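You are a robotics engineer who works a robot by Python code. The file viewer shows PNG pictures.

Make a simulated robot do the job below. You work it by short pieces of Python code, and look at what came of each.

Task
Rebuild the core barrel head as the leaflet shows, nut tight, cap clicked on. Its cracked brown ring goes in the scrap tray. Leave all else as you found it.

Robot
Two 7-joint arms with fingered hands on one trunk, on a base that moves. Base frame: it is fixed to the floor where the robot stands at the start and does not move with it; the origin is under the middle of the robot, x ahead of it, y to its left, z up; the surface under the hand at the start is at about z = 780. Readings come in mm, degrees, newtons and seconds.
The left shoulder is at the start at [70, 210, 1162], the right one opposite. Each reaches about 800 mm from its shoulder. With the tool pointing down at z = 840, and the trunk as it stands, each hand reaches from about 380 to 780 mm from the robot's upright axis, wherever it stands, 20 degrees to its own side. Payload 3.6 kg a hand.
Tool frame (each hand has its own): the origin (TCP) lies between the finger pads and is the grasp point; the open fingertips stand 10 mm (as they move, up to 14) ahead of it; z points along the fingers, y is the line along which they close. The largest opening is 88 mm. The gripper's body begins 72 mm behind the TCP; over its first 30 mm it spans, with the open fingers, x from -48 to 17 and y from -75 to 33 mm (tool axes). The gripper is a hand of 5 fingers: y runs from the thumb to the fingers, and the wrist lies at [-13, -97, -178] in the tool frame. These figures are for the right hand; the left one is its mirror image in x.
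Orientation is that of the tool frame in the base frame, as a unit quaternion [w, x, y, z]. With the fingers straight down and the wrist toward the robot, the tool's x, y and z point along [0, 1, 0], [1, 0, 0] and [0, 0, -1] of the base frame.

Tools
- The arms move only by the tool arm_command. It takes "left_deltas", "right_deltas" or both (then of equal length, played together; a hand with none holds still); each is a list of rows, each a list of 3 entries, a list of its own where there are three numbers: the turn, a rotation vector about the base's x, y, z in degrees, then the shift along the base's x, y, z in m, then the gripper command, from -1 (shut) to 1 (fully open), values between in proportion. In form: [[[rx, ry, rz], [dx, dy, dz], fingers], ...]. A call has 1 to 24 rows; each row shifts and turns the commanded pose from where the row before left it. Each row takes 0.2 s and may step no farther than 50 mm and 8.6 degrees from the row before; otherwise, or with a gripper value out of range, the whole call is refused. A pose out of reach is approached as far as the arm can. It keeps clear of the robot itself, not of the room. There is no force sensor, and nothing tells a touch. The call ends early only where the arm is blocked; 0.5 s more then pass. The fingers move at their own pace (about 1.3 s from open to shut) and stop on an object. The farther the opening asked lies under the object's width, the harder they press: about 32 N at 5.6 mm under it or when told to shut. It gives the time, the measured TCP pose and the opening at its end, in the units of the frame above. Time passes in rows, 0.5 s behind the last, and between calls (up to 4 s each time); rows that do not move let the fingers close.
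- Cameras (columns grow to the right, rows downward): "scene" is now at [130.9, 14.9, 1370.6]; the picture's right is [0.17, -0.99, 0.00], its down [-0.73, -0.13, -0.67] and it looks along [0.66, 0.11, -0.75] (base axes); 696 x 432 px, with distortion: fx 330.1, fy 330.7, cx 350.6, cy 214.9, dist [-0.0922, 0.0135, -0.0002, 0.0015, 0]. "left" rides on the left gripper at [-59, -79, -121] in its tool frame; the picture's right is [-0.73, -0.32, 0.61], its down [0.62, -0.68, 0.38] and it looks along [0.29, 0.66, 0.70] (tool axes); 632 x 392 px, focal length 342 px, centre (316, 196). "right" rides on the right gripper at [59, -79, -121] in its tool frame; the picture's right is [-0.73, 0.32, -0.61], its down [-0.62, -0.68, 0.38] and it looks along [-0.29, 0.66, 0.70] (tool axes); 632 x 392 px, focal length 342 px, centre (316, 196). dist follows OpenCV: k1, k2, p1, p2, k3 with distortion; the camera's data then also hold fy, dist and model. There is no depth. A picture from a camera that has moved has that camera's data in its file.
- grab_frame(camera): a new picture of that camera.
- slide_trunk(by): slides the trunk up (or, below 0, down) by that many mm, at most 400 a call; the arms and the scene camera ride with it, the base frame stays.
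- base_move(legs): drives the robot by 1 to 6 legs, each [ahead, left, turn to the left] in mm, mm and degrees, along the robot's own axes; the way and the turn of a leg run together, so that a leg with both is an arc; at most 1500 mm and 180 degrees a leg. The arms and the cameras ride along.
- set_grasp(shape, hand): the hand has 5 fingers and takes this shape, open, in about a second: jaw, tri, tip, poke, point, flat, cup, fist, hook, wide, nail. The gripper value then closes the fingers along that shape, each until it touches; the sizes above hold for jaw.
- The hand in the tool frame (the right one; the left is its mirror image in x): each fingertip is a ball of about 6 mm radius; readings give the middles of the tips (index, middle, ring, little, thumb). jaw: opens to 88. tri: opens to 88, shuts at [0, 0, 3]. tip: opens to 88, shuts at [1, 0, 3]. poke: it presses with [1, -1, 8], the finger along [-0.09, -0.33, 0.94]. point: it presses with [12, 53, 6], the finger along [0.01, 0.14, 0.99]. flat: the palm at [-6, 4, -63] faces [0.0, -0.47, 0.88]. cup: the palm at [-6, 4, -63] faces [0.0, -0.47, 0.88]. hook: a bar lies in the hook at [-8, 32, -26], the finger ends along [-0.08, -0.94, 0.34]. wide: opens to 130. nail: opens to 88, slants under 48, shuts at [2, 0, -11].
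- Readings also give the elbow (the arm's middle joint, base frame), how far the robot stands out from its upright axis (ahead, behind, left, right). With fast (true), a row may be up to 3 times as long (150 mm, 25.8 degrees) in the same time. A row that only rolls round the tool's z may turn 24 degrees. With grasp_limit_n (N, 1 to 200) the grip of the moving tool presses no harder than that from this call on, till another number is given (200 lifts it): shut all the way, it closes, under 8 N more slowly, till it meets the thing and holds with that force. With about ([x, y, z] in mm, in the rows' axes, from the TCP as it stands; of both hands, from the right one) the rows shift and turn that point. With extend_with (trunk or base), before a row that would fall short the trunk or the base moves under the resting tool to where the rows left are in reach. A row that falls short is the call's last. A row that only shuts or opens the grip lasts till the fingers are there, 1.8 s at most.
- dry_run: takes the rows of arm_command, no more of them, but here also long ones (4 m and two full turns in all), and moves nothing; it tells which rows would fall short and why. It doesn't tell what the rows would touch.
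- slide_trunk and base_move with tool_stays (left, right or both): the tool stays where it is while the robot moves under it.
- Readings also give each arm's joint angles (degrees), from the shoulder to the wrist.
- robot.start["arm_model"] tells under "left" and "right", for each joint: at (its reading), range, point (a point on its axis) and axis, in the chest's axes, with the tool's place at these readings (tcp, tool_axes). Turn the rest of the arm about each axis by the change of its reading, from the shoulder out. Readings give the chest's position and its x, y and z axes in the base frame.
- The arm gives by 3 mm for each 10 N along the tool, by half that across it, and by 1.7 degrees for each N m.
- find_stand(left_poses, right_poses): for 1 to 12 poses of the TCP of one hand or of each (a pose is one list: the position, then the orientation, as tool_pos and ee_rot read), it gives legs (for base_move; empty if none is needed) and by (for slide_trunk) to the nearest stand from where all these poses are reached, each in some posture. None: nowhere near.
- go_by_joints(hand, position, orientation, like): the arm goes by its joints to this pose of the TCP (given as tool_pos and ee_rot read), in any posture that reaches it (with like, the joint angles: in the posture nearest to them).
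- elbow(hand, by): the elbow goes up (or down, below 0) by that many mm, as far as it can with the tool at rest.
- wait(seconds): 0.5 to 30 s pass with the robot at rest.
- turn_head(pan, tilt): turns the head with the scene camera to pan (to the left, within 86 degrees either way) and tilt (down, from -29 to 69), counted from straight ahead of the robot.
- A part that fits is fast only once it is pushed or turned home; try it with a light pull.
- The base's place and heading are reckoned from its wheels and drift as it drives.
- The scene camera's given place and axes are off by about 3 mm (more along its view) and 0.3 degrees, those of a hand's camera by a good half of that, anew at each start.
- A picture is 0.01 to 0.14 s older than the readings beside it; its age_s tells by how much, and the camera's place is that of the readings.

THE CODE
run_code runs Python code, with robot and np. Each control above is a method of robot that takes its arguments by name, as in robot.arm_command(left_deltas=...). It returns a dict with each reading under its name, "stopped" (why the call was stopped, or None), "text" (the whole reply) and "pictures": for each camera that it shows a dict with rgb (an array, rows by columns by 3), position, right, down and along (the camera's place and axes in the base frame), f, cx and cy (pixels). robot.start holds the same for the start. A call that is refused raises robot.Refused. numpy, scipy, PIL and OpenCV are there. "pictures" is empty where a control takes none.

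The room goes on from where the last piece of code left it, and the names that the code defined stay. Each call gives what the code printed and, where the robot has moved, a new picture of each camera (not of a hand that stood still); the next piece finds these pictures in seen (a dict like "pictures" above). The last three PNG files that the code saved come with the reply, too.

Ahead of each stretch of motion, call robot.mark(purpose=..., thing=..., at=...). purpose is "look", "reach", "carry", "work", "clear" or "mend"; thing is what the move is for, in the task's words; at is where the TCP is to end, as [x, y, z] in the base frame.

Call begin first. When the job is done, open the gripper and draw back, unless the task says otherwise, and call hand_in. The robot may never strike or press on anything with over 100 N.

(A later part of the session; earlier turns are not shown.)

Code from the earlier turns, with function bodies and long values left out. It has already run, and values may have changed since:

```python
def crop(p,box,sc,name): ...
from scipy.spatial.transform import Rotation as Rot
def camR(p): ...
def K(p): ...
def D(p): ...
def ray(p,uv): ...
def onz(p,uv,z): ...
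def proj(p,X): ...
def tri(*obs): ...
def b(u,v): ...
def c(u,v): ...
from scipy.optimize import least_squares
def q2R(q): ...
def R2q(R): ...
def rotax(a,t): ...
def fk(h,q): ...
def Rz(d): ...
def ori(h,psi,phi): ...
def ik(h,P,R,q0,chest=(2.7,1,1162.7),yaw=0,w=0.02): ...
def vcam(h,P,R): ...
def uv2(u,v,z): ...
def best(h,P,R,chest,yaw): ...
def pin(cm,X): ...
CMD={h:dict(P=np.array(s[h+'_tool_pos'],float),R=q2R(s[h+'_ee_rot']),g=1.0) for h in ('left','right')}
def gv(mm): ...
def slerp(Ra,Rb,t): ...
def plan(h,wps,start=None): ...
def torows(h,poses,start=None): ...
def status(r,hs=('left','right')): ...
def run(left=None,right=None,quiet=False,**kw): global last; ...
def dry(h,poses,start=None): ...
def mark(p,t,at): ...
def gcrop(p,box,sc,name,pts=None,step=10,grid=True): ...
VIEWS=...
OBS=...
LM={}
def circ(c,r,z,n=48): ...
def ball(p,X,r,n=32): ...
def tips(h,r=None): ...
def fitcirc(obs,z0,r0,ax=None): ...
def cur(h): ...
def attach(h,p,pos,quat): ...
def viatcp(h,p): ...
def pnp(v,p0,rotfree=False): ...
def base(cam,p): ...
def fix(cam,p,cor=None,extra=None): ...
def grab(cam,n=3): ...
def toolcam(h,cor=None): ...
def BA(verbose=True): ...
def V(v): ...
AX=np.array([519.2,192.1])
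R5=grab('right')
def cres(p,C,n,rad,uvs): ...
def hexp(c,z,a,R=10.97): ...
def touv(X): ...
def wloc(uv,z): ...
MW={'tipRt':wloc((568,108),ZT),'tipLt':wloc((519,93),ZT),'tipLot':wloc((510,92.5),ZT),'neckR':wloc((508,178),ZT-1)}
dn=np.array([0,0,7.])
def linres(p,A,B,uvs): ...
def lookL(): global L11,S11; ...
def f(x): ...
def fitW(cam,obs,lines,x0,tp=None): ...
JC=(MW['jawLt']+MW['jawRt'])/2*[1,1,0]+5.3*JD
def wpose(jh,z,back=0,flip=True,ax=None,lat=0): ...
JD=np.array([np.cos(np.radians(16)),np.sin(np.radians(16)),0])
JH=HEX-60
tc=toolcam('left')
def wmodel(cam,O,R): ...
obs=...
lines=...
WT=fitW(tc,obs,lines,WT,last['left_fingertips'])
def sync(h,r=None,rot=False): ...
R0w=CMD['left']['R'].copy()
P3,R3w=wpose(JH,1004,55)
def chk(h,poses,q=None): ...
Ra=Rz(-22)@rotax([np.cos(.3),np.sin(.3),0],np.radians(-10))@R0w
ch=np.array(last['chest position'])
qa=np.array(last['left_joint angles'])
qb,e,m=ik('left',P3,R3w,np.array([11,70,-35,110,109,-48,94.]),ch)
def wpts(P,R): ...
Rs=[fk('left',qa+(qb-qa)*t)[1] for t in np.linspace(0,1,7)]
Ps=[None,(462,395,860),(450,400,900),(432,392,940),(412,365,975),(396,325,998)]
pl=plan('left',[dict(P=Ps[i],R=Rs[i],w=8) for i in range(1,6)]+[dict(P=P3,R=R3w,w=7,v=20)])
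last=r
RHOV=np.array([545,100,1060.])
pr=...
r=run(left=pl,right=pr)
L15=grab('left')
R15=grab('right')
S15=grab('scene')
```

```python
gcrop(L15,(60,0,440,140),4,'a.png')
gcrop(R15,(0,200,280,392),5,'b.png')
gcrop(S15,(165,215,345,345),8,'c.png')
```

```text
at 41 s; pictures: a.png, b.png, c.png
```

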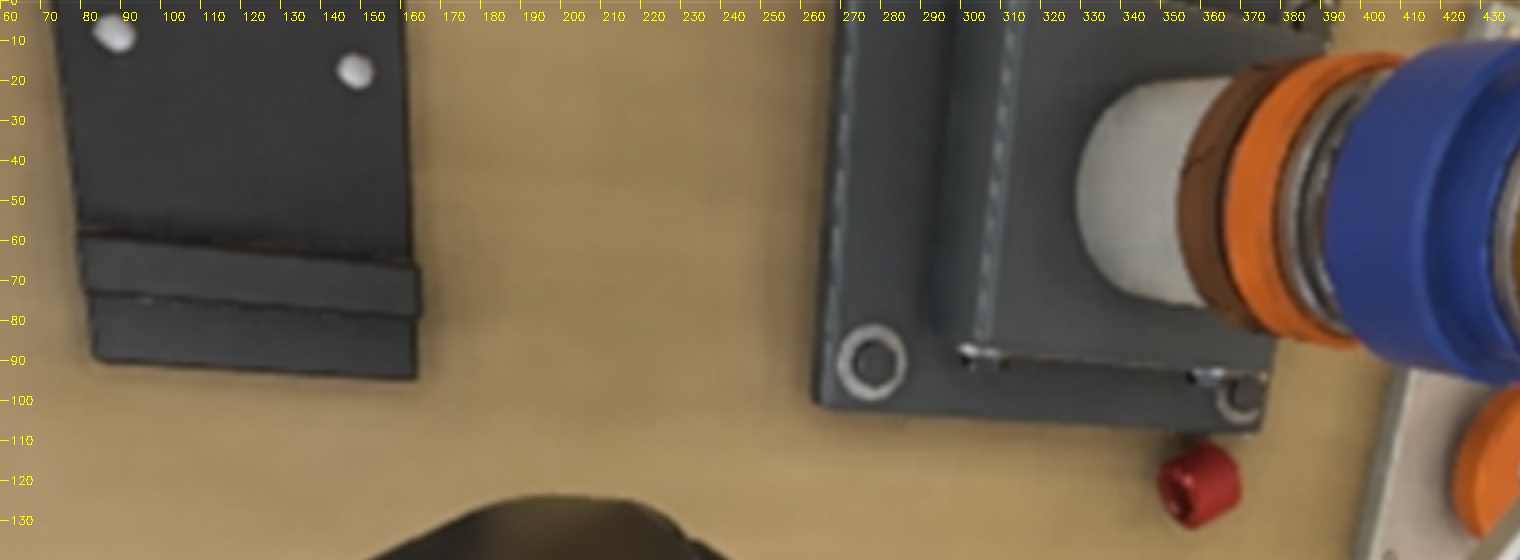

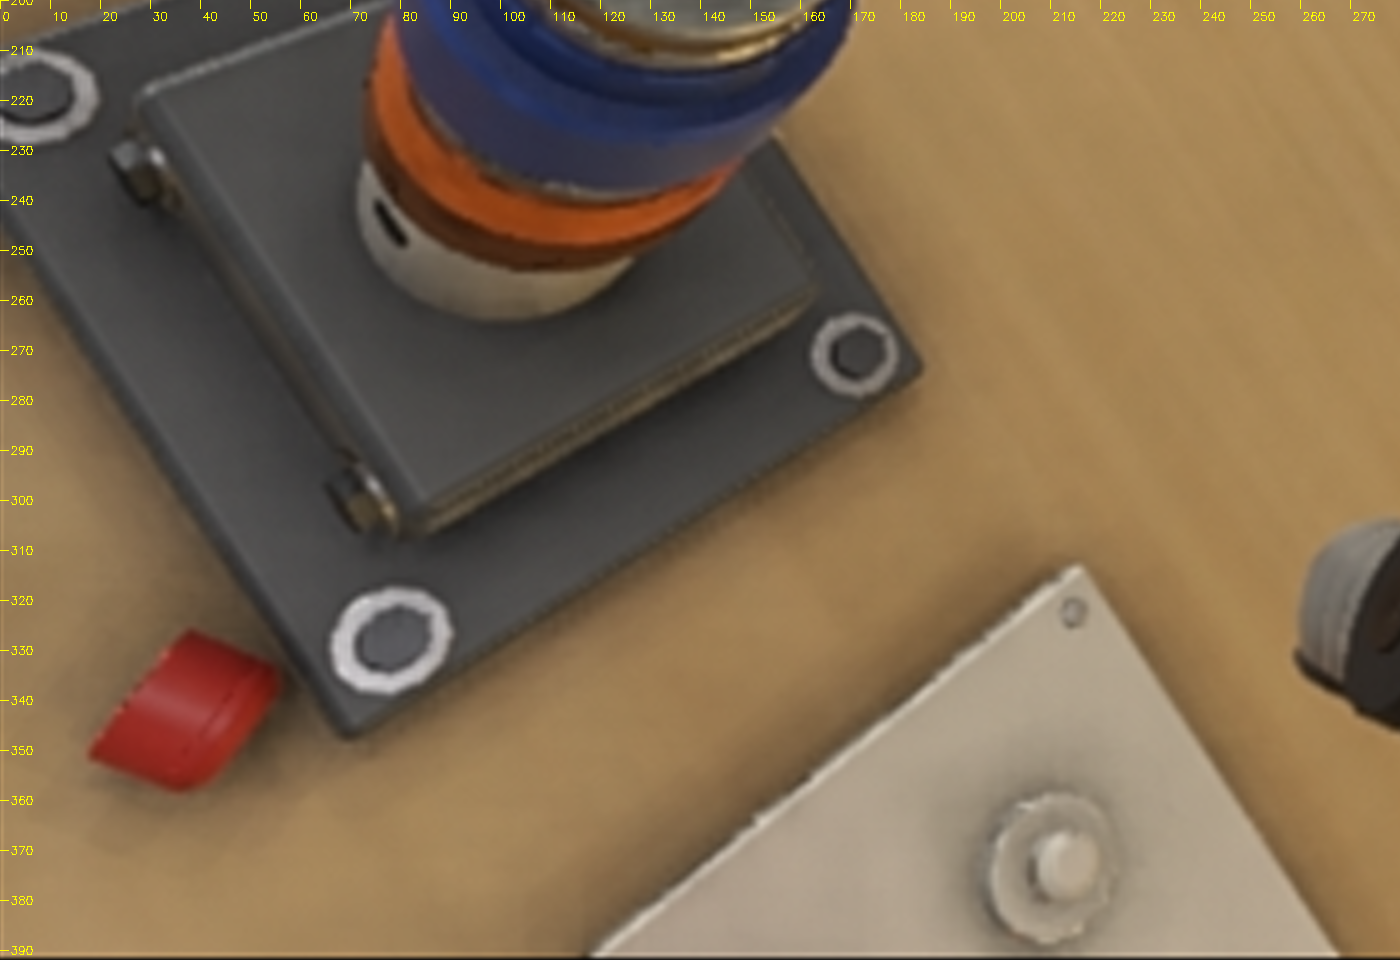

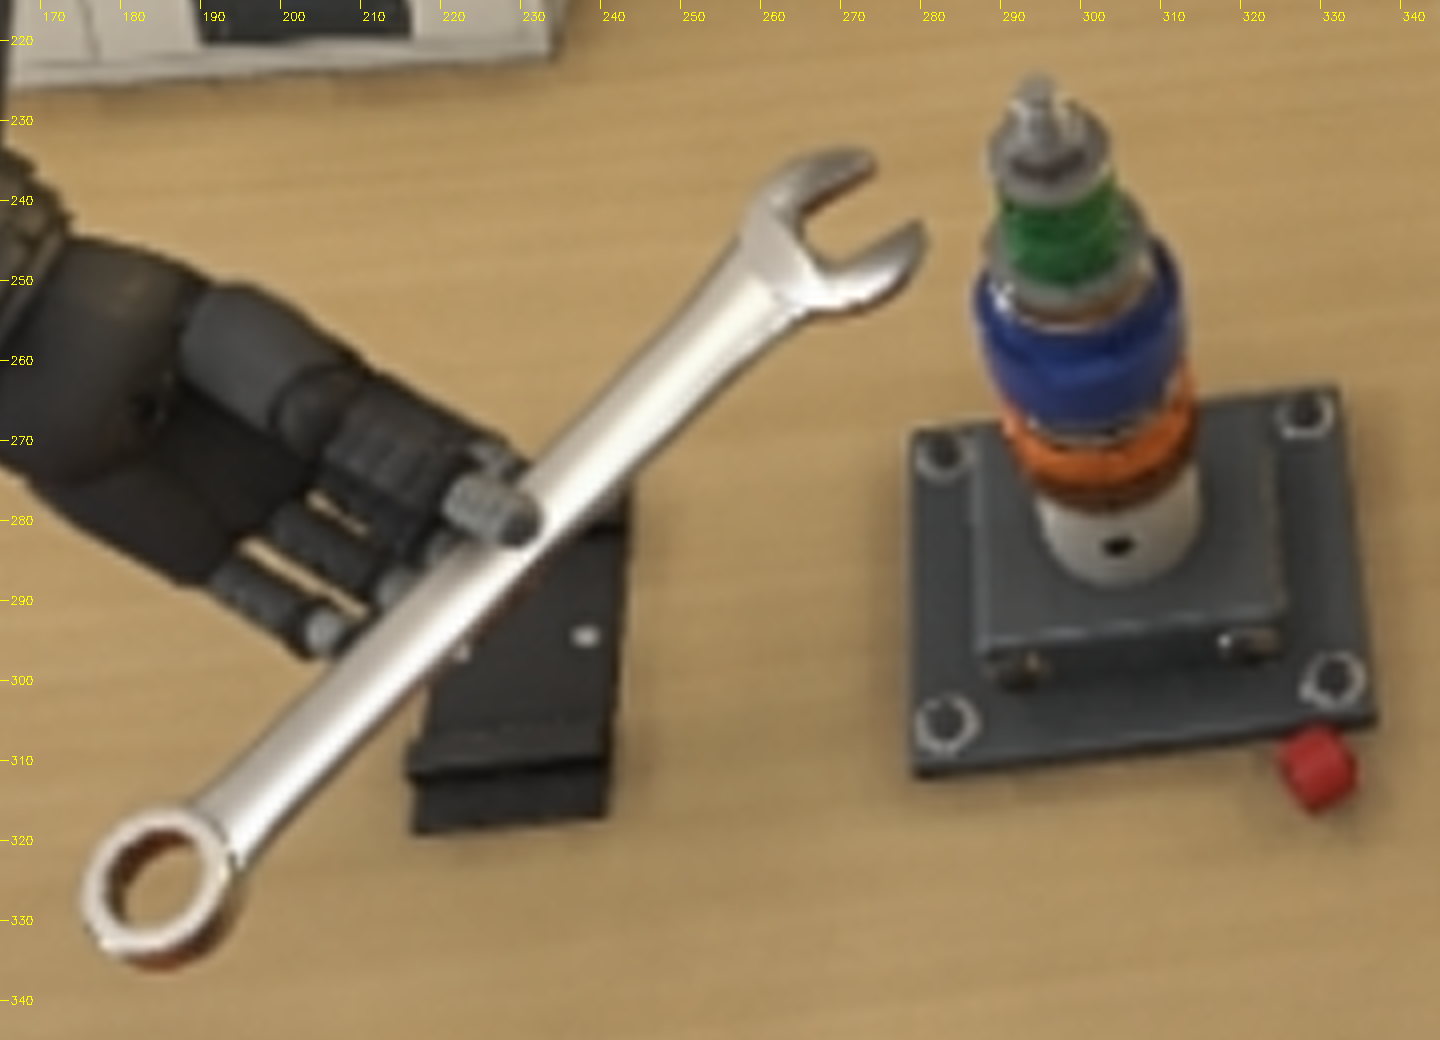

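```python
VIEWS['R15']=('right',R15);VIEWS['L15']=('left',L15);VIEWS['S15']=('scene',S15);VIEWS['R5']=('right',R5)
def addobs(v,**kw):
    for n,uv in kw.items(): OBS.setdefault(n,{})[v]=uv
addobs('R15',boltFL=(6.8,219.3),boltFR=(78.3,328),boltBR=(171,270.8),plBL=(214.8,322.4),ped1=(210,373.5),hole=(78.3,244.6),stip=(167.3,127),scrR=(2.3,108),wjR=(54,44.5),wjL=(23.7,68),wtR=(97.7,70.7),wtL=(71,96),wtLb=(71.5,106),hx198=(140.5,145.5),hx138=(141,128.5),hb198=(137.3,154))
addobs('L15',boltFL=(278,90.4),boltFR=(370,99.3),plFL=(407.2,140),scrL=(88.6,8.2),scrR=(148.8,17.8),stip=(579,63.5),wjR=(483.5,107),wjL=(482,143),wtR=(514,88.5),wtL=(512.5,124.5),wtLb=(500.5,119.5),hx198=(541,83),hx138=(535.5,71.5),hb198=(524.5,81))
addobs('S15',boltFL=(283.3,305.5),boltBL=(283,271.7),boltFR=(331.7,299.8),boltBR=(328,266.8),hole=(304.7,283.2),scrR=(238.2,294.5),stip=(294.6,226.2),wjR=(264.3,241.5),wjL=(267.5,250),wtR=(274.3,235),wtL=(279.7,242.7))
addobs('R5',stip=(267.5,279.8),hx138=(235.5,280.5),hx198=(241.5,301),hb198=(234,303))
EX=BA()
```

```text
scene [-0.37, -5.66, -2.39, 0.23, -0.11, -0.3] [1.7, 1.9, 1.72, 0.15, 0.14, 0.13]
left [0.3, 0.75, -3.36, -0.08, 0.01, 0.04] [0.63, 0.53, 0.57, 0.1, 0.11, 0.09]
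right [-0.44, 0.3, 0.48, 0.01, -0.09, 0.02] [0.5, 0.5, 0.72, 0.1, 0.1, 0.08]
boltFL [457.2 233.1 792.8] [0.5 0.4 0.9] {'S1': 0.3, 'S2': 0.1, 'L0': 0.0, 'R3': 0.1, 'R4': 0.3, 'R15': 0.2, 'L15': 0.4, 'S15': 0.1}
boltBL [546.5 260.5 794.4] [0.8 0.5 1.7] {'S1': 0.3, 'S2': 0.2, 'L0': 0.1, 'R3': 0.1, 'R4': 0.1, 'S15': 0.2}
boltFR [490.8 122.3 792.7] [0.6 0.5 0.9] {'S1': 0.1, 'S2': 0.2, 'L0': 0.3, 'R6': 0.2, 'R15': 0.4, 'L15': 0.9, 'S15': 0.3}
boltBR [580.8 149.8 793.4] [1.4 0.7 2.8] {'S1': 0.2, 'S2': 0.1, 'R15': 0.1, 'S15': 0.1}
plBL [612.5  81.  790.3] [0.9 0.6 1.4] {'L0': 0.2, 'R2': 0.1, 'R3': 0.1, 'S2': 0.2, 'R4': 0.1, 'R15': 0.2}
ped1 [590.3  35.4 796. ] [0.9 0.7 1.5] {'L0': 0.1, 'R2': 0.5, 'S2': 0.1, 'R15': 0.3}
scrL [457.7 392.4 784.8] [0.5 0.5 0.9] {'S1': 0.1, 'S2': 0.2, 'L0': 0.2, 'L3': 0.2, 'L6': 0.1, 'L15': 0.2}
scrR [469.4 354.1 785.1] [0.5 0.4 0.8] {'S1': 0.2, 'S2': 0.3, 'L0': 0.1, 'L3': 0.4, 'R3': 0.2, 'R4': 0.2, 'L6': 0.7, 'R15': 0.4, 'L15': 0.0, 'S15': 0.2}
jawL [548.7 408.6 802. ] [0.6 0.7 1.1] {'L3': 0.5, 'R3': 0.5, 'R4': 0.8, 'L6': 0.9}
jawR [559.5 392.  801.5] [0.6 0.7 1.1] {'L3': 0.3, 'R3': 1.1, 'R4': 0.6, 'L6': 0.5}
tipL [565.7 419.9 801.8] [0.7 0.8 1.1] {'L3': 0.4, 'R3': 0.3, 'L0': 0.6, 'R4': 0.4, 'L6': 0.3}
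tipR [576.7 402.5 802.5] [0.7 0.7 1.2] {'L3': 0.6, 'R3': 0.2, 'L0': 0.8, 'R4': 0.1, 'L6': 0.2}
n9 [518.6 387.9 802.7] [0.5 0.6 1. ] {'L3': 0.6, 'R3': 0.9, 'L0': 0.6, 'R4': 0.1, 'L6': 0.7}
ring [365.8 342.6 805.6] [0.6 0.8 2.3] {'S1': 0.3, 'S2': 0.3, 'L0': 0.2}
cap [ 519.5  191.4 1026.4] [1.1 0.5 1.4] {'R3': 0.4, 'S1': 0.2, 'S2': 0.2, 'R4': 0.4}
hole [496.8 184.6 844.5] [0.6 0.4 1. ] {'S1': 0.1, 'S2': 0.1, 'L0': 0.2, 'R3': 0.3, 'R4': 0.0, 'R15': 0.2, 'S15': 0.0}
restBR [528.5 362.2 782.7] [0.6 0.5 1.1] {'L3': 0.5, 'R3': 0.3, 'L0': 0.5, 'R4': 0.5, 'L6': 0.2}
restBL [511.8 418.  782.4] [0.5 0.6 1. ] {'L3': 0.3, 'R3': 0.1, 'L0': 0.2, 'R4': 0.1, 'L6': 0.3}
plFL [465.4  35.8 790.1] [0.8 0.8 1.1] {'R6': 0.1, 'S2': 0.4, 'L15': 0.1}
stip [ 519.   192.  1022.1] [0.5 0.5 0.6] {'R15': 0.5, 'L15': 0.1, 'S15': 0.6, 'R5': 0.3}
wjR [ 478.7  239.1 1017.7] [0.5 0.5 0.6] {'R15': 0.6, 'L15': 0.6, 'S15': 0.8}
wjL [ 465.5  225.  1015.8] [0.5 0.5 0.6] {'R15': 0.3, 'L15': 0.5, 'S15': 3.0}
wtR [ 493.3  225.6 1018.4] [0.6 0.5 0.6] {'R15': 1.7, 'L15': 1.2, 'S15': 0.8}
wtL [ 480.3  210.7 1017. ] [0.5 0.5 0.6] {'R15': 0.5, 'L15': 0.5, 'S15': 0.4}
wtLb [ 481.3  210.2 1009.6] [0.5 0.5 0.6] {'R15': 0.0, 'L15': 0.0}
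hx198 [ 508.4  188.8 1007.7] [0.5 0.5 0.6] {'R15': 0.5, 'L15': 0.5, 'R5': 0.6}
hx138 [ 510.7  199.3 1007.9] [0.5 0.5 0.6] {'R15': 0.3, 'L15': 0.1, 'R5': 0.5}
hb198 [508.7 188.8 998.3] [0.5 0.4 0.6] {'R15': 0.1, 'L15': 0.1, 'R5': 0.2}
cost 92.57465069692603 {'S1': [0.0, 0.1, -0.1], 'S2': [-0.0, -0.1, -0.0], 'L0': [0.5, 0.3, 0.5], 'L3': [-0.1, 0.3, -0.1], 'R2': [-0.1, 0.8, -0.3], 'R3': [-0.1, -0.5, 0.1], 'R4': [0.1, 0.7, -0.0], 'R6': [1.0, -0.1, 0.1], 'L6': [-0.0, -0.2, -0.1], 'R15': [0.2, 0.2, -0.2], 'L15': [-0.5, -0.1, -0.7], 'S15': [-0.0, -0.2, 0.1], 'R5': [-0.1, -0.2, 0.1]}
at 41 s; pictures: none, as the robot has not moved
```

```python
AX=np.array([519.0,191.9]);HEX=18.3
def fitW3(views,x0):
    def f(x):
        R=Rot.from_rotvec(x[3:]).as_matrix()@x0[1];T=lambda a:np.array(a)@R.T+x[:3];out=[]
        for cam,obs,lines,w in views:
            if obs: out.append(w*(proj(cam,T([o[0] for o in obs]))-[o[1] for o in obs]).ravel())
            for A,B,uvs in lines: out.append(w*np.array(linres(cam,*T([A,B]),uvs)))
        return np.concatenate(out)
    r_=least_squares(f,[*x0[0],0,0,0],loss='soft_l1');print('res',r_.fun,'sd',np.sqrt(np.diag(np.linalg.inv(r_.jac.T@r_.jac)))*[1,1,1,57,57,57])
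    return r_.x[:3],Rot.from_rotvec(r_.x[3:]).as_matrix()@x0[1]
U={k:MW[k+'t']-dn for k in ('tipR','tipL','jawR','jawL','tipRo','tipLo')}   # upper face when flipped
Lw={k:MW[k+'t'] for k in ('tipR','tipL','jawR','jawL','tipRo','tipLo')}
RINGU=np.array([-103.4,1.5,-5.5])
def toolpose(h,r=None):
    r=r or last;return np.array(r[h+'_tool_pos'],float),q2R(r[h+'_ee_rot'])
Pt,Rt=toolpose('left')
views=[(V('R15'),[(U['jawR'],(54,44.5)),(U['jawL'],(23.7,68)),(U['tipR'],(97.7,70.7)),(U['tipL'],(71,96)),(Lw['tipL'],(71.5,106)),(Lw['tipR'],(97.5,79)),(Lw['jawR'],(54.5,53))],[],1),
 (V('L15'),[(U['jawR'],(483.5,107)),(U['jawL'],(482,143)),(U['tipR'],(514,88.5)),(U['tipL'],(512.5,124.5)),(Lw['tipL'],(500.5,119.5))],[((-60,-8.3,1.5),(45,-8.3,1.5),[(380,187),(400,168),(335,234),(257,308),(180,380)]),((-60,8.3,-1.5),(45,8.3,-1.5),[(415,198),(350,261),(212,391)])],1),
 (V('S15'),[(U['tipR'],(274.3,235)),(U['tipL'],(279.7,242.7)),(RINGU,(184.6,325.3))],[],1.5)]
WW=fitW3(views,(Pt+Rt@WT[0],Rt@WT[1]))
def report(WW):
    J=WW[0]+WW[1]@JC;d=WW[1]@JD;jh=np.degrees(np.arctan2(d[1],d[0]));n=-WW[1][:,2]
    rel=Rz(-jh)@(np.array([*AX,J[2]])-J)
    print('jaw centre',J,'heading',round(jh,1),'pitch',round(np.degrees(np.arcsin(d[2])),1),'roll',round(np.degrees(np.arcsin((Rz(-jh)@n)[1])),1),'axis ahead/left of jaw',rel[:2])
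report(WW)
WT=(Rt.T@(WW[0]-Pt),Rt.T@WW[1]);print(WT[0],np.round(WT[1],3).tolist())
for i,t in enumerate(last['left_fingertips']): print('tip in wrench frame',WT[1].T@(np.array(t)-WT[0]))
print('jaw width',np.linalg.norm(LM['wjR']-LM['wjL']),np.linalg.norm(LM['wtR']-LM['wtL']))
```

```text
res [ 1.  -0.1 -0.2 -0.6  0.5  0.6 -0.7 -0.1 -1.1 -1.8 -0.1  0.8  1.   1.1 -1.1 -0.4 -0.7  0.4  2.  -2.8  0.  -0.4 -0.3  0.3 -3.8 -3.9 -0.4 -0.1 -0.4  0.1  1.2
  0.9 -0.3  0.4 -0.6 -0.2 -0.3  1.2] sd [0.3 0.4 0.5 1.  0.6 0.3]
jaw centre [ 476.5  228.8 1013.2] heading -43.3 pitch 3.2 roll -4.5 axis ahead/left of jaw [56.3  2.3]
[-0.9  0.1  1.7] [[-0.95, 0.171, 0.261], [0.243, -0.116, 0.963], [0.195, 0.978, 0.068]]
tip in wrench frame [ 6.2 -1.4  6.2]
tip in wrench frame [-11.1   2.    6.4]
tip in wrench frame [-23.4   1.2   6.8]
tip in wrench frame [-36.   -5.7  11.6]
tip in wrench frame [-1.6  0.3 -5.5]
jaw width 19.468894454685657 19.841376577099012
at 41 s; pictures: none, as the robot has not moved
```

```python
JH=HEX-60
sync('left',rot=True)
Pa,Ra=wpose(JH,1004.6,40);Pb,Rb=wpose(JH,1004.6,24)
mark('reach','nut',Pb)
r=run(left=plan('left',[dict(P=Pa,R=Ra,v=8,w=3),dict(P=Pb,v=6)]));print(r['left_fingertips'])
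def lookW():
    global Lx,Rx,Sx
    Lx=grab('left');Rx=grab('right');Sx=grab('scene')
    gcrop(Rx,(50,70,200,190),9,'a.png',step=5);gcrop(Lx,(440,40,580,170),9,'b.png',step=5)
lookW()
```

```text
t=43.0 left pos [ 414.6  256.4 1004.8] err [0.7 0.8 0.3] rot err [-0.1  0.  -0.1] open 0.3 q [ 17.4  64.  -30.6  92.4 116.  -75.2  70.3]
[[-4.6, 7.9, 3.7], [11.7, 3.3, 2.0], [22.8, 0.6, -0.1], [35.3, 3.1, -10.1], [0.4, -6.2, 1.9]]
at 43 s; pictures: scene, left, a.png, b.png
```

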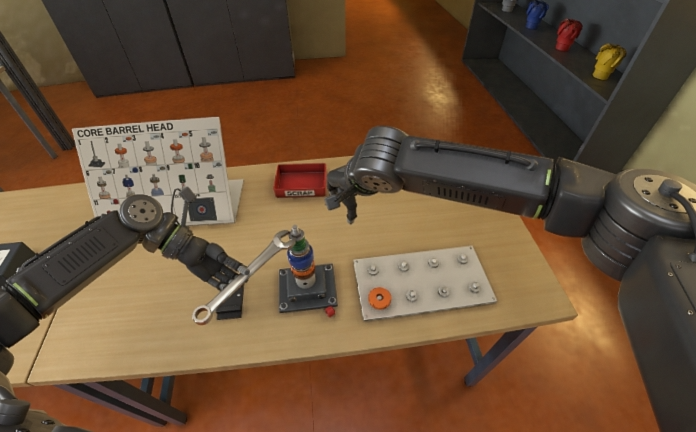

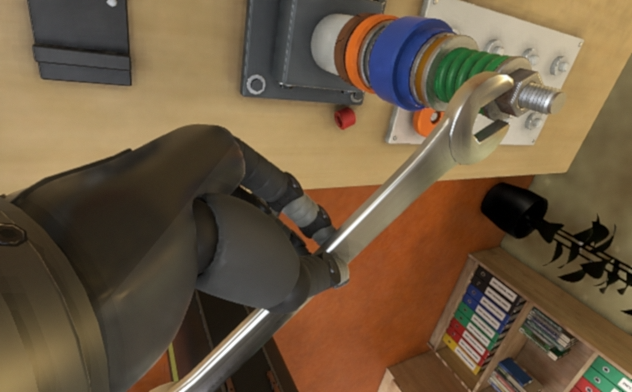

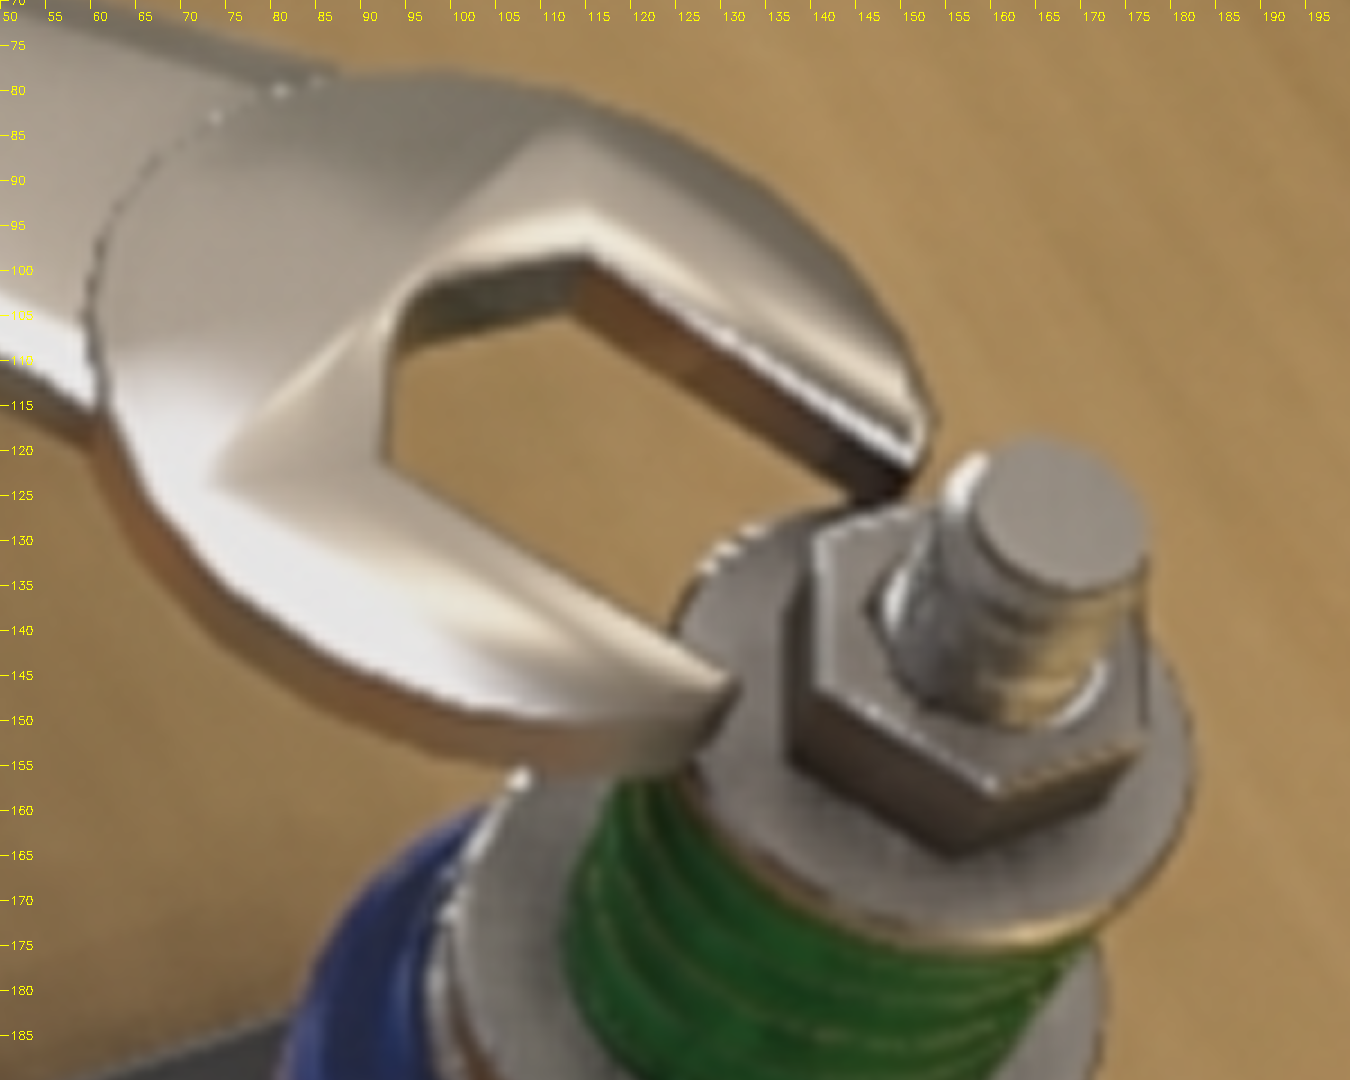

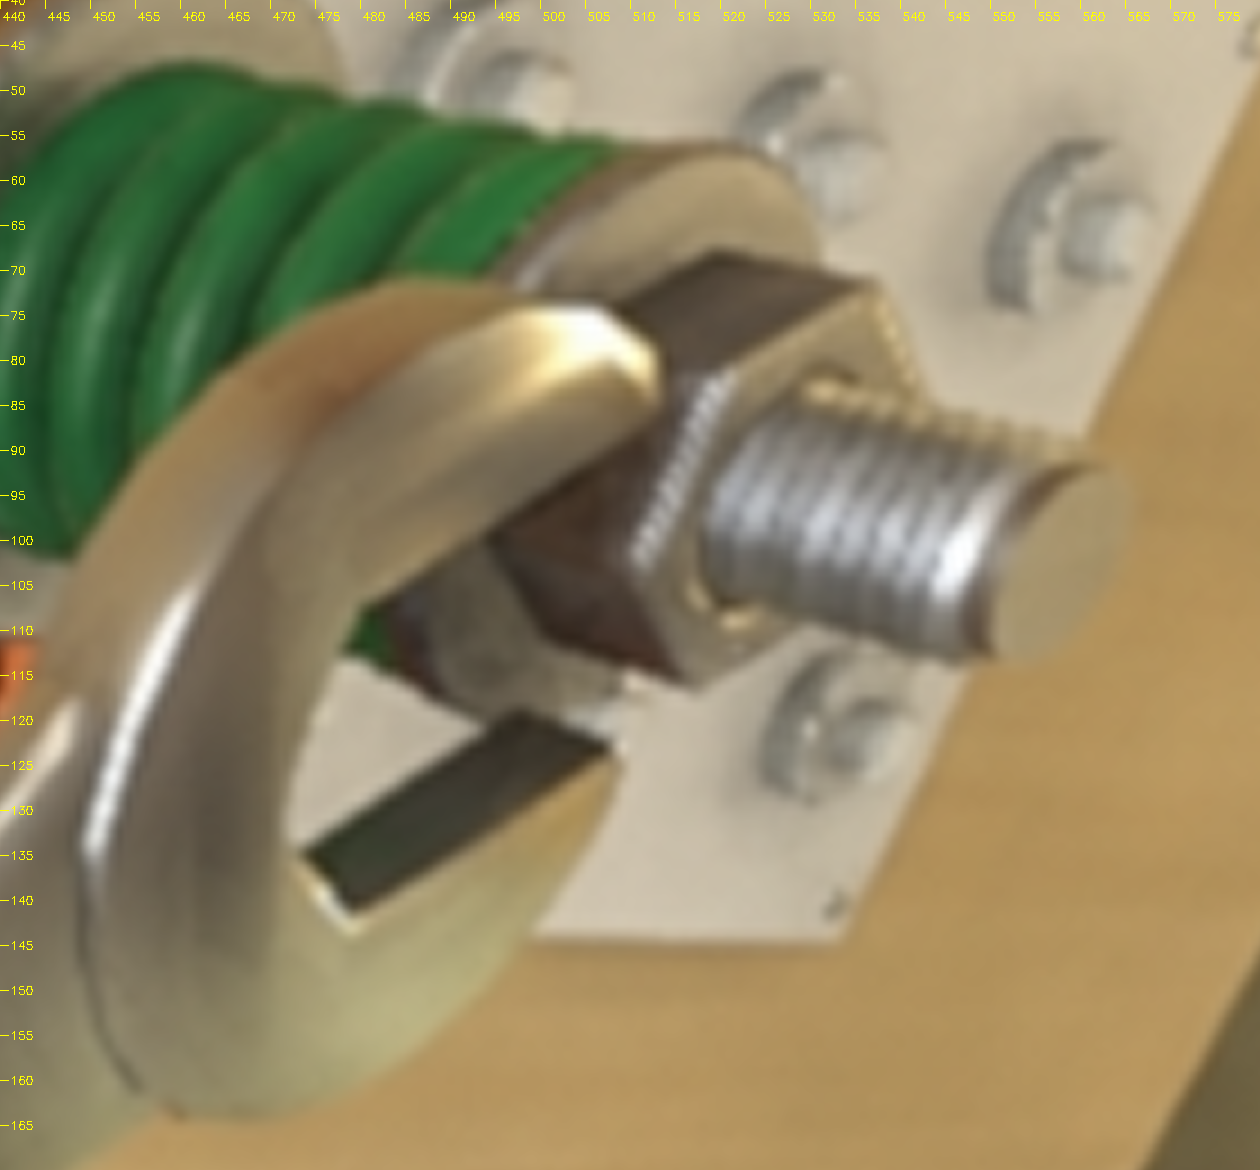

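```python
def anchor(h,p,pts,uvs,sp=0.7,sr=0.08,spx=0.4,verbose=True):
    def f(x): return np.r_[((proj(fix(h,p,extra=x),pts)-uvs)/spx).ravel(),x[:3]/sp,x[3:]/sr]
    r_=least_squares(f,np.zeros(6),loss='soft_l1',f_scale=2)
    if verbose: print('anchor',h,np.round(r_.x,2).tolist(),'res px',np.round(r_.fun[:-6]*spx,1).tolist())
    return fix(h,p,extra=r_.x)
def hc(k,z,a=None): 
    a=HEX if a is None else a
    return np.array([AX[0]+10.9*np.cos(np.radians(a+60*k)),AX[1]+10.9*np.sin(np.radians(a+60*k)),z])
cl=anchor('left',Lx,[LM['stip'],hc(0,998.3),hc(3,1007.7),hc(3,998.3),hc(0,1007.7),LM['plFL'],LM['boltFL']][:5],[(558.3,102.5),(520,67.7),(517,116.3),(500.5,110),(537.5,71.5)])
cr=anchor('right',Rx,[LM['stip'],hc(3,998.3),hc(4,998.3),hc(3,1007.7),hc(4,1007.7),hc(2,1007.7)],[(167.4,127),(137.3,154.3),(156,165),(140.3,146.3),(160.5,158.3),(140,129.5)])
Pt,Rt=toolpose('left')
views=[(cr,[(U['jawR'],(115,97.7)),(U['jawL'],(92.3,121.3)),(U['tipR'],(151.3,121.7)),(U['tipL'],(132,146)),(Lw['jawR'],(113,105.3))],[],1),
 (cl,[(U['jawR'],(480,106.7)),(U['jawL'],(479.3,142.3)),(U['tipR'],(512.5,86)),(U['tipL'],(509,123.5)),(Lw['tipL'],(498,118.7))],[((-60,-8.3,1.5),(45,-8.3,1.5),[(335,233),(257,308),(180,380)])],1)]
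WW=fitW3(views,(Pt+Rt@WT[0],Rt@WT[1]));report(WW)
for n,a,b_ in [('jawR',(115,97.7),(480,106.7)),('jawL',(92.3,121.3),(479.3,142.3)),('tipR',(151.3,121.7),(512.5,86)),('tipL',(132,146),(509,123.5))]:
    X,e=tri((cr,a),(cl,b_));print(n,Rz(-JH)@(X-[*AX,0]),e)
```

```text
anchor left [-0.6, 0.64, 0.22, 0.04, 0.01, 0.01] res px [-1.1, -0.0, -0.8, -0.6, 0.8, 0.6, 0.7, 1.6, 0.1, -0.7]
anchor right [0.38, 0.27, 0.09, 0.02, -0.01, -0.0] res px [-0.1, -0.1, -0.5, 0.4, -0.5, 0.6, 0.9, 0.2, -0.1, -0.4, 0.6, -0.6]
res [ 0.4  0.7 -0.2 -0.   0.5 -0.3 -0.5 -0.5 -0.1  0.3 -0.1  0.  -0.7  0.5  0.8 -0.5  0.5 -0.2 -0.6  0.2 -0.2  0.5 -0.3] sd [0.5 1.  1.  1.  0.8 0.6]
jaw centre [ 500.   207.7 1003. ] heading -42.3 pitch -0.1 roll -1.0 axis ahead/left of jaw [24.6  1.1]
jawR [ -30.     9.  1007.1] [0.1, 0.1]
jawL [ -30.   -10.7 1006.7] [0.2, 0.2]
tipR [  -9.2    8.8 1006.6] [0.0, 0.0]
tipL [  -9.3  -11.4 1006.3] [0.2, 0.2]
at 43 s; pictures: none, as the robot has not moved
```

```python
def about(h,C,dyaw,d=(0,0,0),start=None):
    c=start or CMD[h];C=np.array([C[0],C[1],0.]);P=Rz(dyaw)@(c['P']-C)+C+np.array(d);return dict(P=P,R=Rz(dyaw)@c['R'])
Jd=Rz(JH)
w1=about('left',np.array([*AX,0])+Jd@[-9.3,0,0],1.0,Jd@[1.5,1.3,0.6])
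r=run(left=plan('left',[dict(**w1,n=2),dict(d=Jd@[7,0,0],v=2.5)]));print(r['left_fingertips'])
lookW()
```

```text
t=44.3 left pos [ 419.5  249.8 1004.9] err [-0.7  0.6 -0.2] rot err [-0.2  0.2 -0.1] open 0.1 q [ 20.5  64.7 -34.8  92.5 117.4 -72.7  71.1]
[[-5.3, 7.0, 3.7], [7.7, 5.2, 3.0], [23.1, 1.6, 0.0], [35.3, 3.1, -10.1], [0.4, -6.2, 1.9]]
at 44 s; pictures: scene, left, a.png, b.png
```

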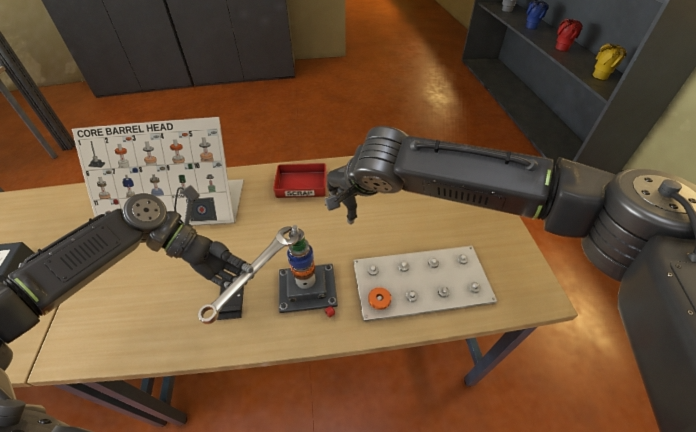

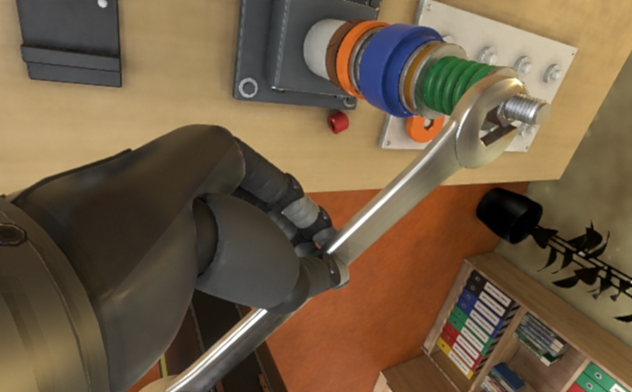

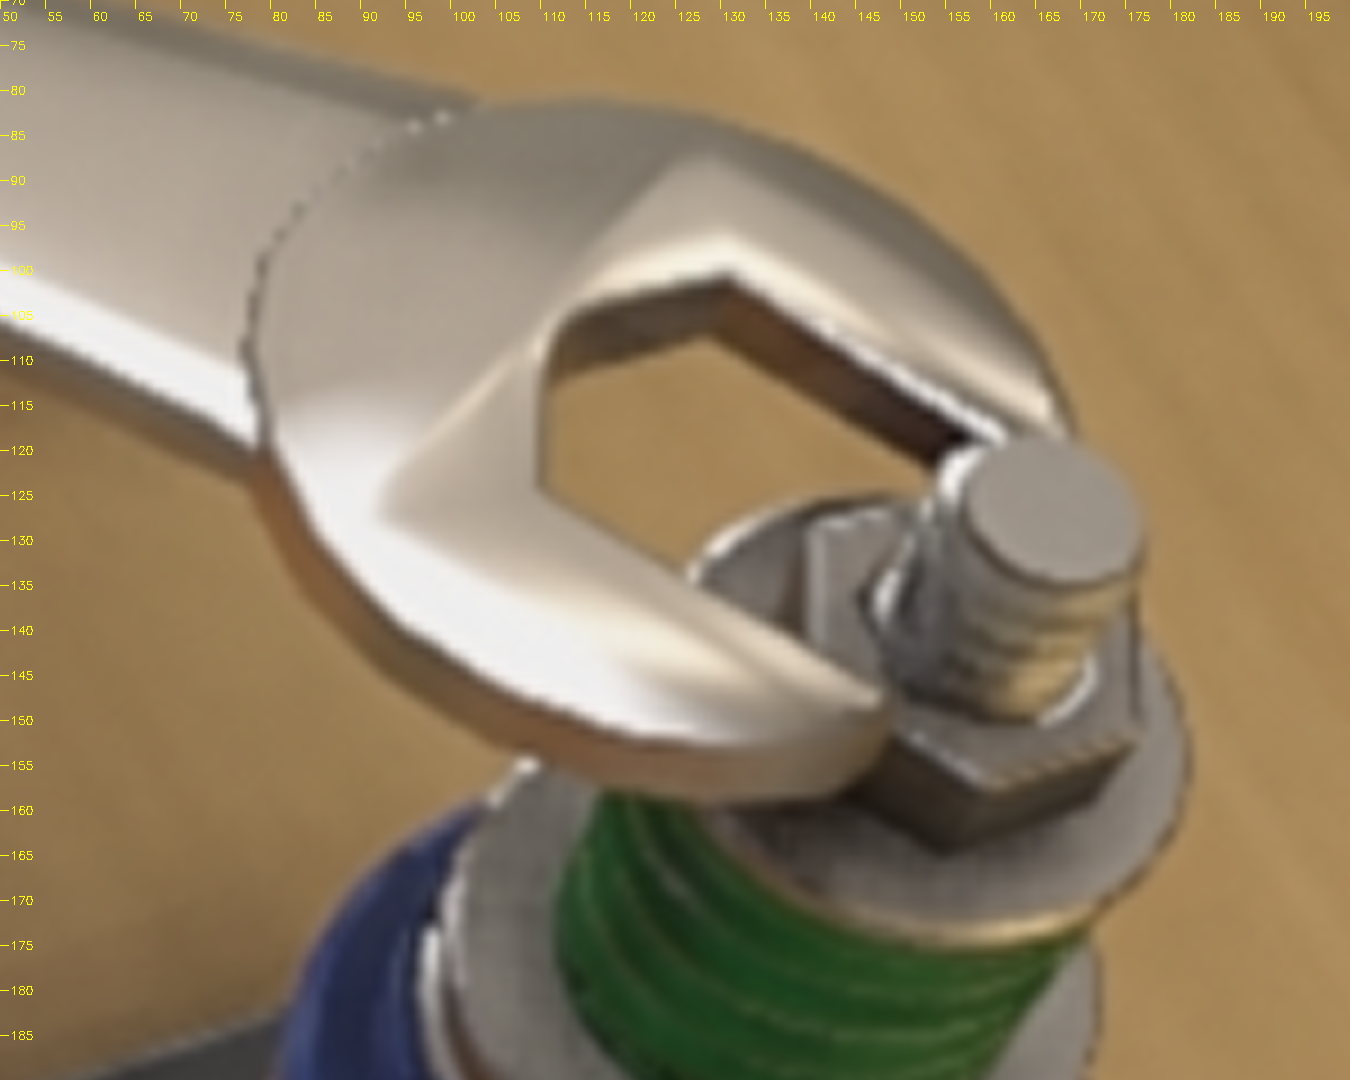

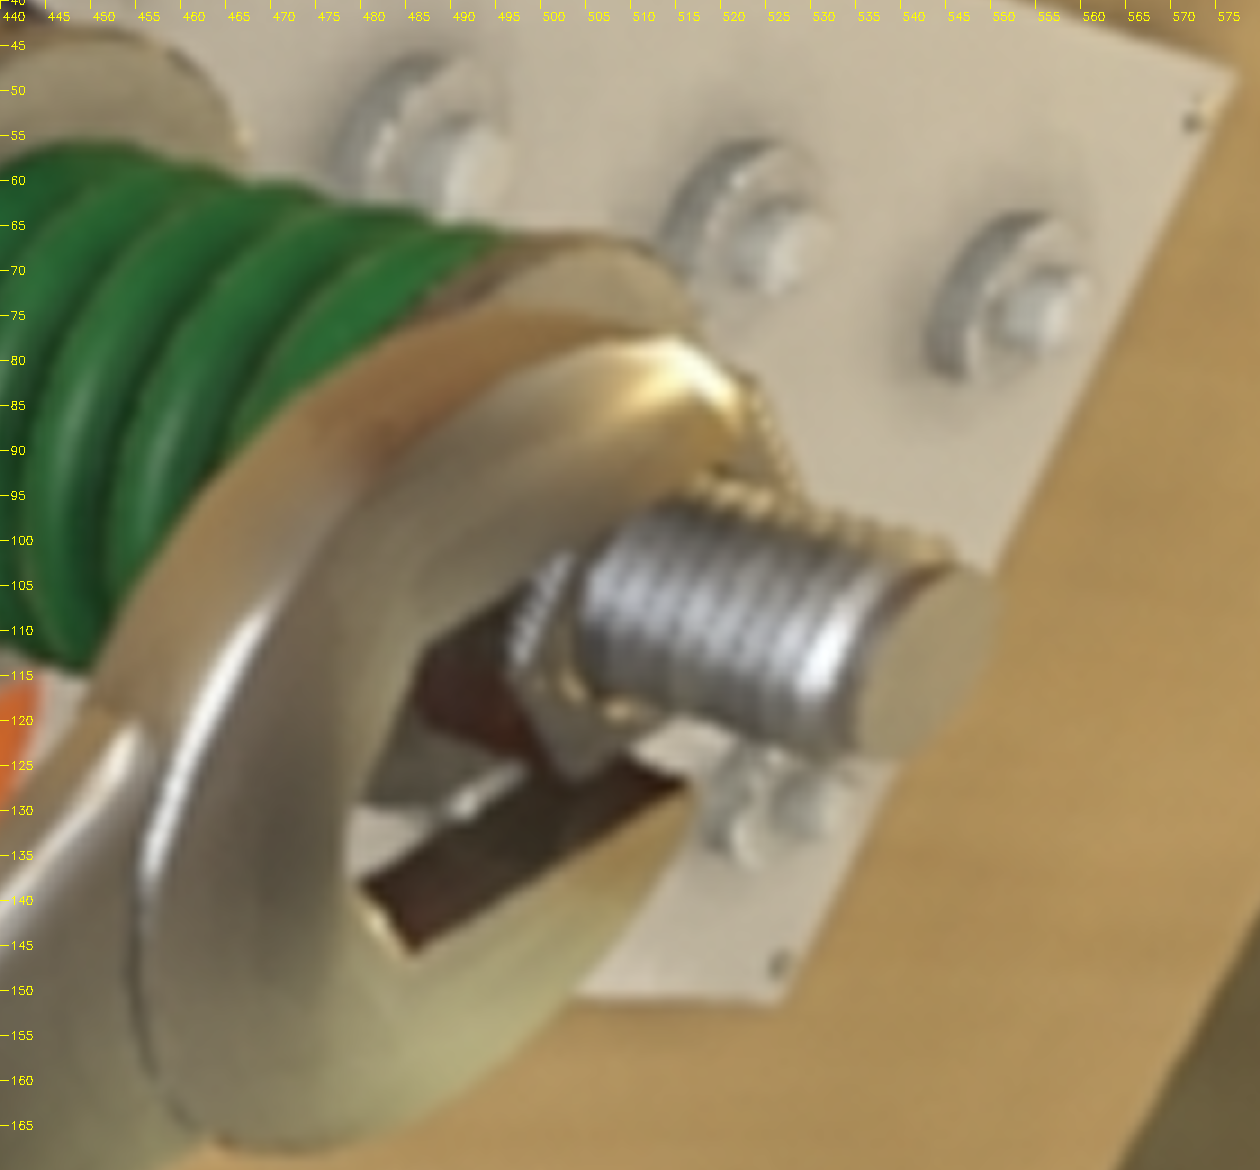

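```python
cl=anchor('left',Lx,[LM['stip'],hc(3,1007.7),hc(2,1007.7),hc(0,1007.7)],[(542.7,113.5),(503.5,127),(496,114.5),(524,81.5)])
cr=anchor('right',Rx,[LM['stip'],hc(4,998.3),hc(4,1007.7),hc(2,1007.7)],[(166.7,126.4),(155.3,164.7),(159.5,158),(139.3,129)])
for n,a,b_ in [('jawR',(130.5,100),(486.7,111)),('jawL',(109.5,124.3),(486,146.3)),('tipR',None,None),('tipL',(149.3,148.5),(517,127))]:
    if a: X,e=tri((cr,a),(cl,b_));print(n,Rz(-JH)@(X-[*AX,0]),e)
```

```text
anchor left [0.27, -0.03, 0.09, 0.0, -0.01, 0.02] res px [-0.3, -0.0, 0.3, -0.1, 0.6, 0.6, -0.4, -0.4]
anchor right [0.38, 0.01, 0.16, 0.01, -0.02, -0.01] res px [-0.1, 0.2, -0.5, 0.6, 0.2, -0.3, 0.5, -0.4]
jawR [ -22.5    9.6 1012.1] [0.0, 0.0]
jawL [ -22.   -10.  1011.7] [0.3, 0.3]
tipL [  -1.1  -10.3 1011.5] [0.1, 0.1]
at 44 s; pictures: none, as the robot has not moved
```

```python
hd=Rz(JH+15)@np.array([0,1.,0])
Rn=rotax(hd,np.radians(2.6))@CMD['left']['R']
r=run(left=plan('left',[dict(R=Rn,d=Jd@[4,0,-0.5],n=2),dict(d=Jd@[12.3,0,-1.5],v=3)]));print(r['left_fingertips'])
lookW()
```

```text
t=46.1 left pos [ 431.   240.6 1004.8] err [-1.3  2.2  1.7] rot err [-0.4  0.1 -0.1] open 0.5 q [ 28.4  63.6 -43.   90.3 117.7 -72.8  73.8]
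[[-5.3, 7.0, 3.7], [5.4, 4.7, 3.8], [23.1, 1.6, 0.0], [35.3, 3.1, -10.1], [-0.1, -7.0, 1.7]]
at 46 s; pictures: scene, left, a.png, b.png
```

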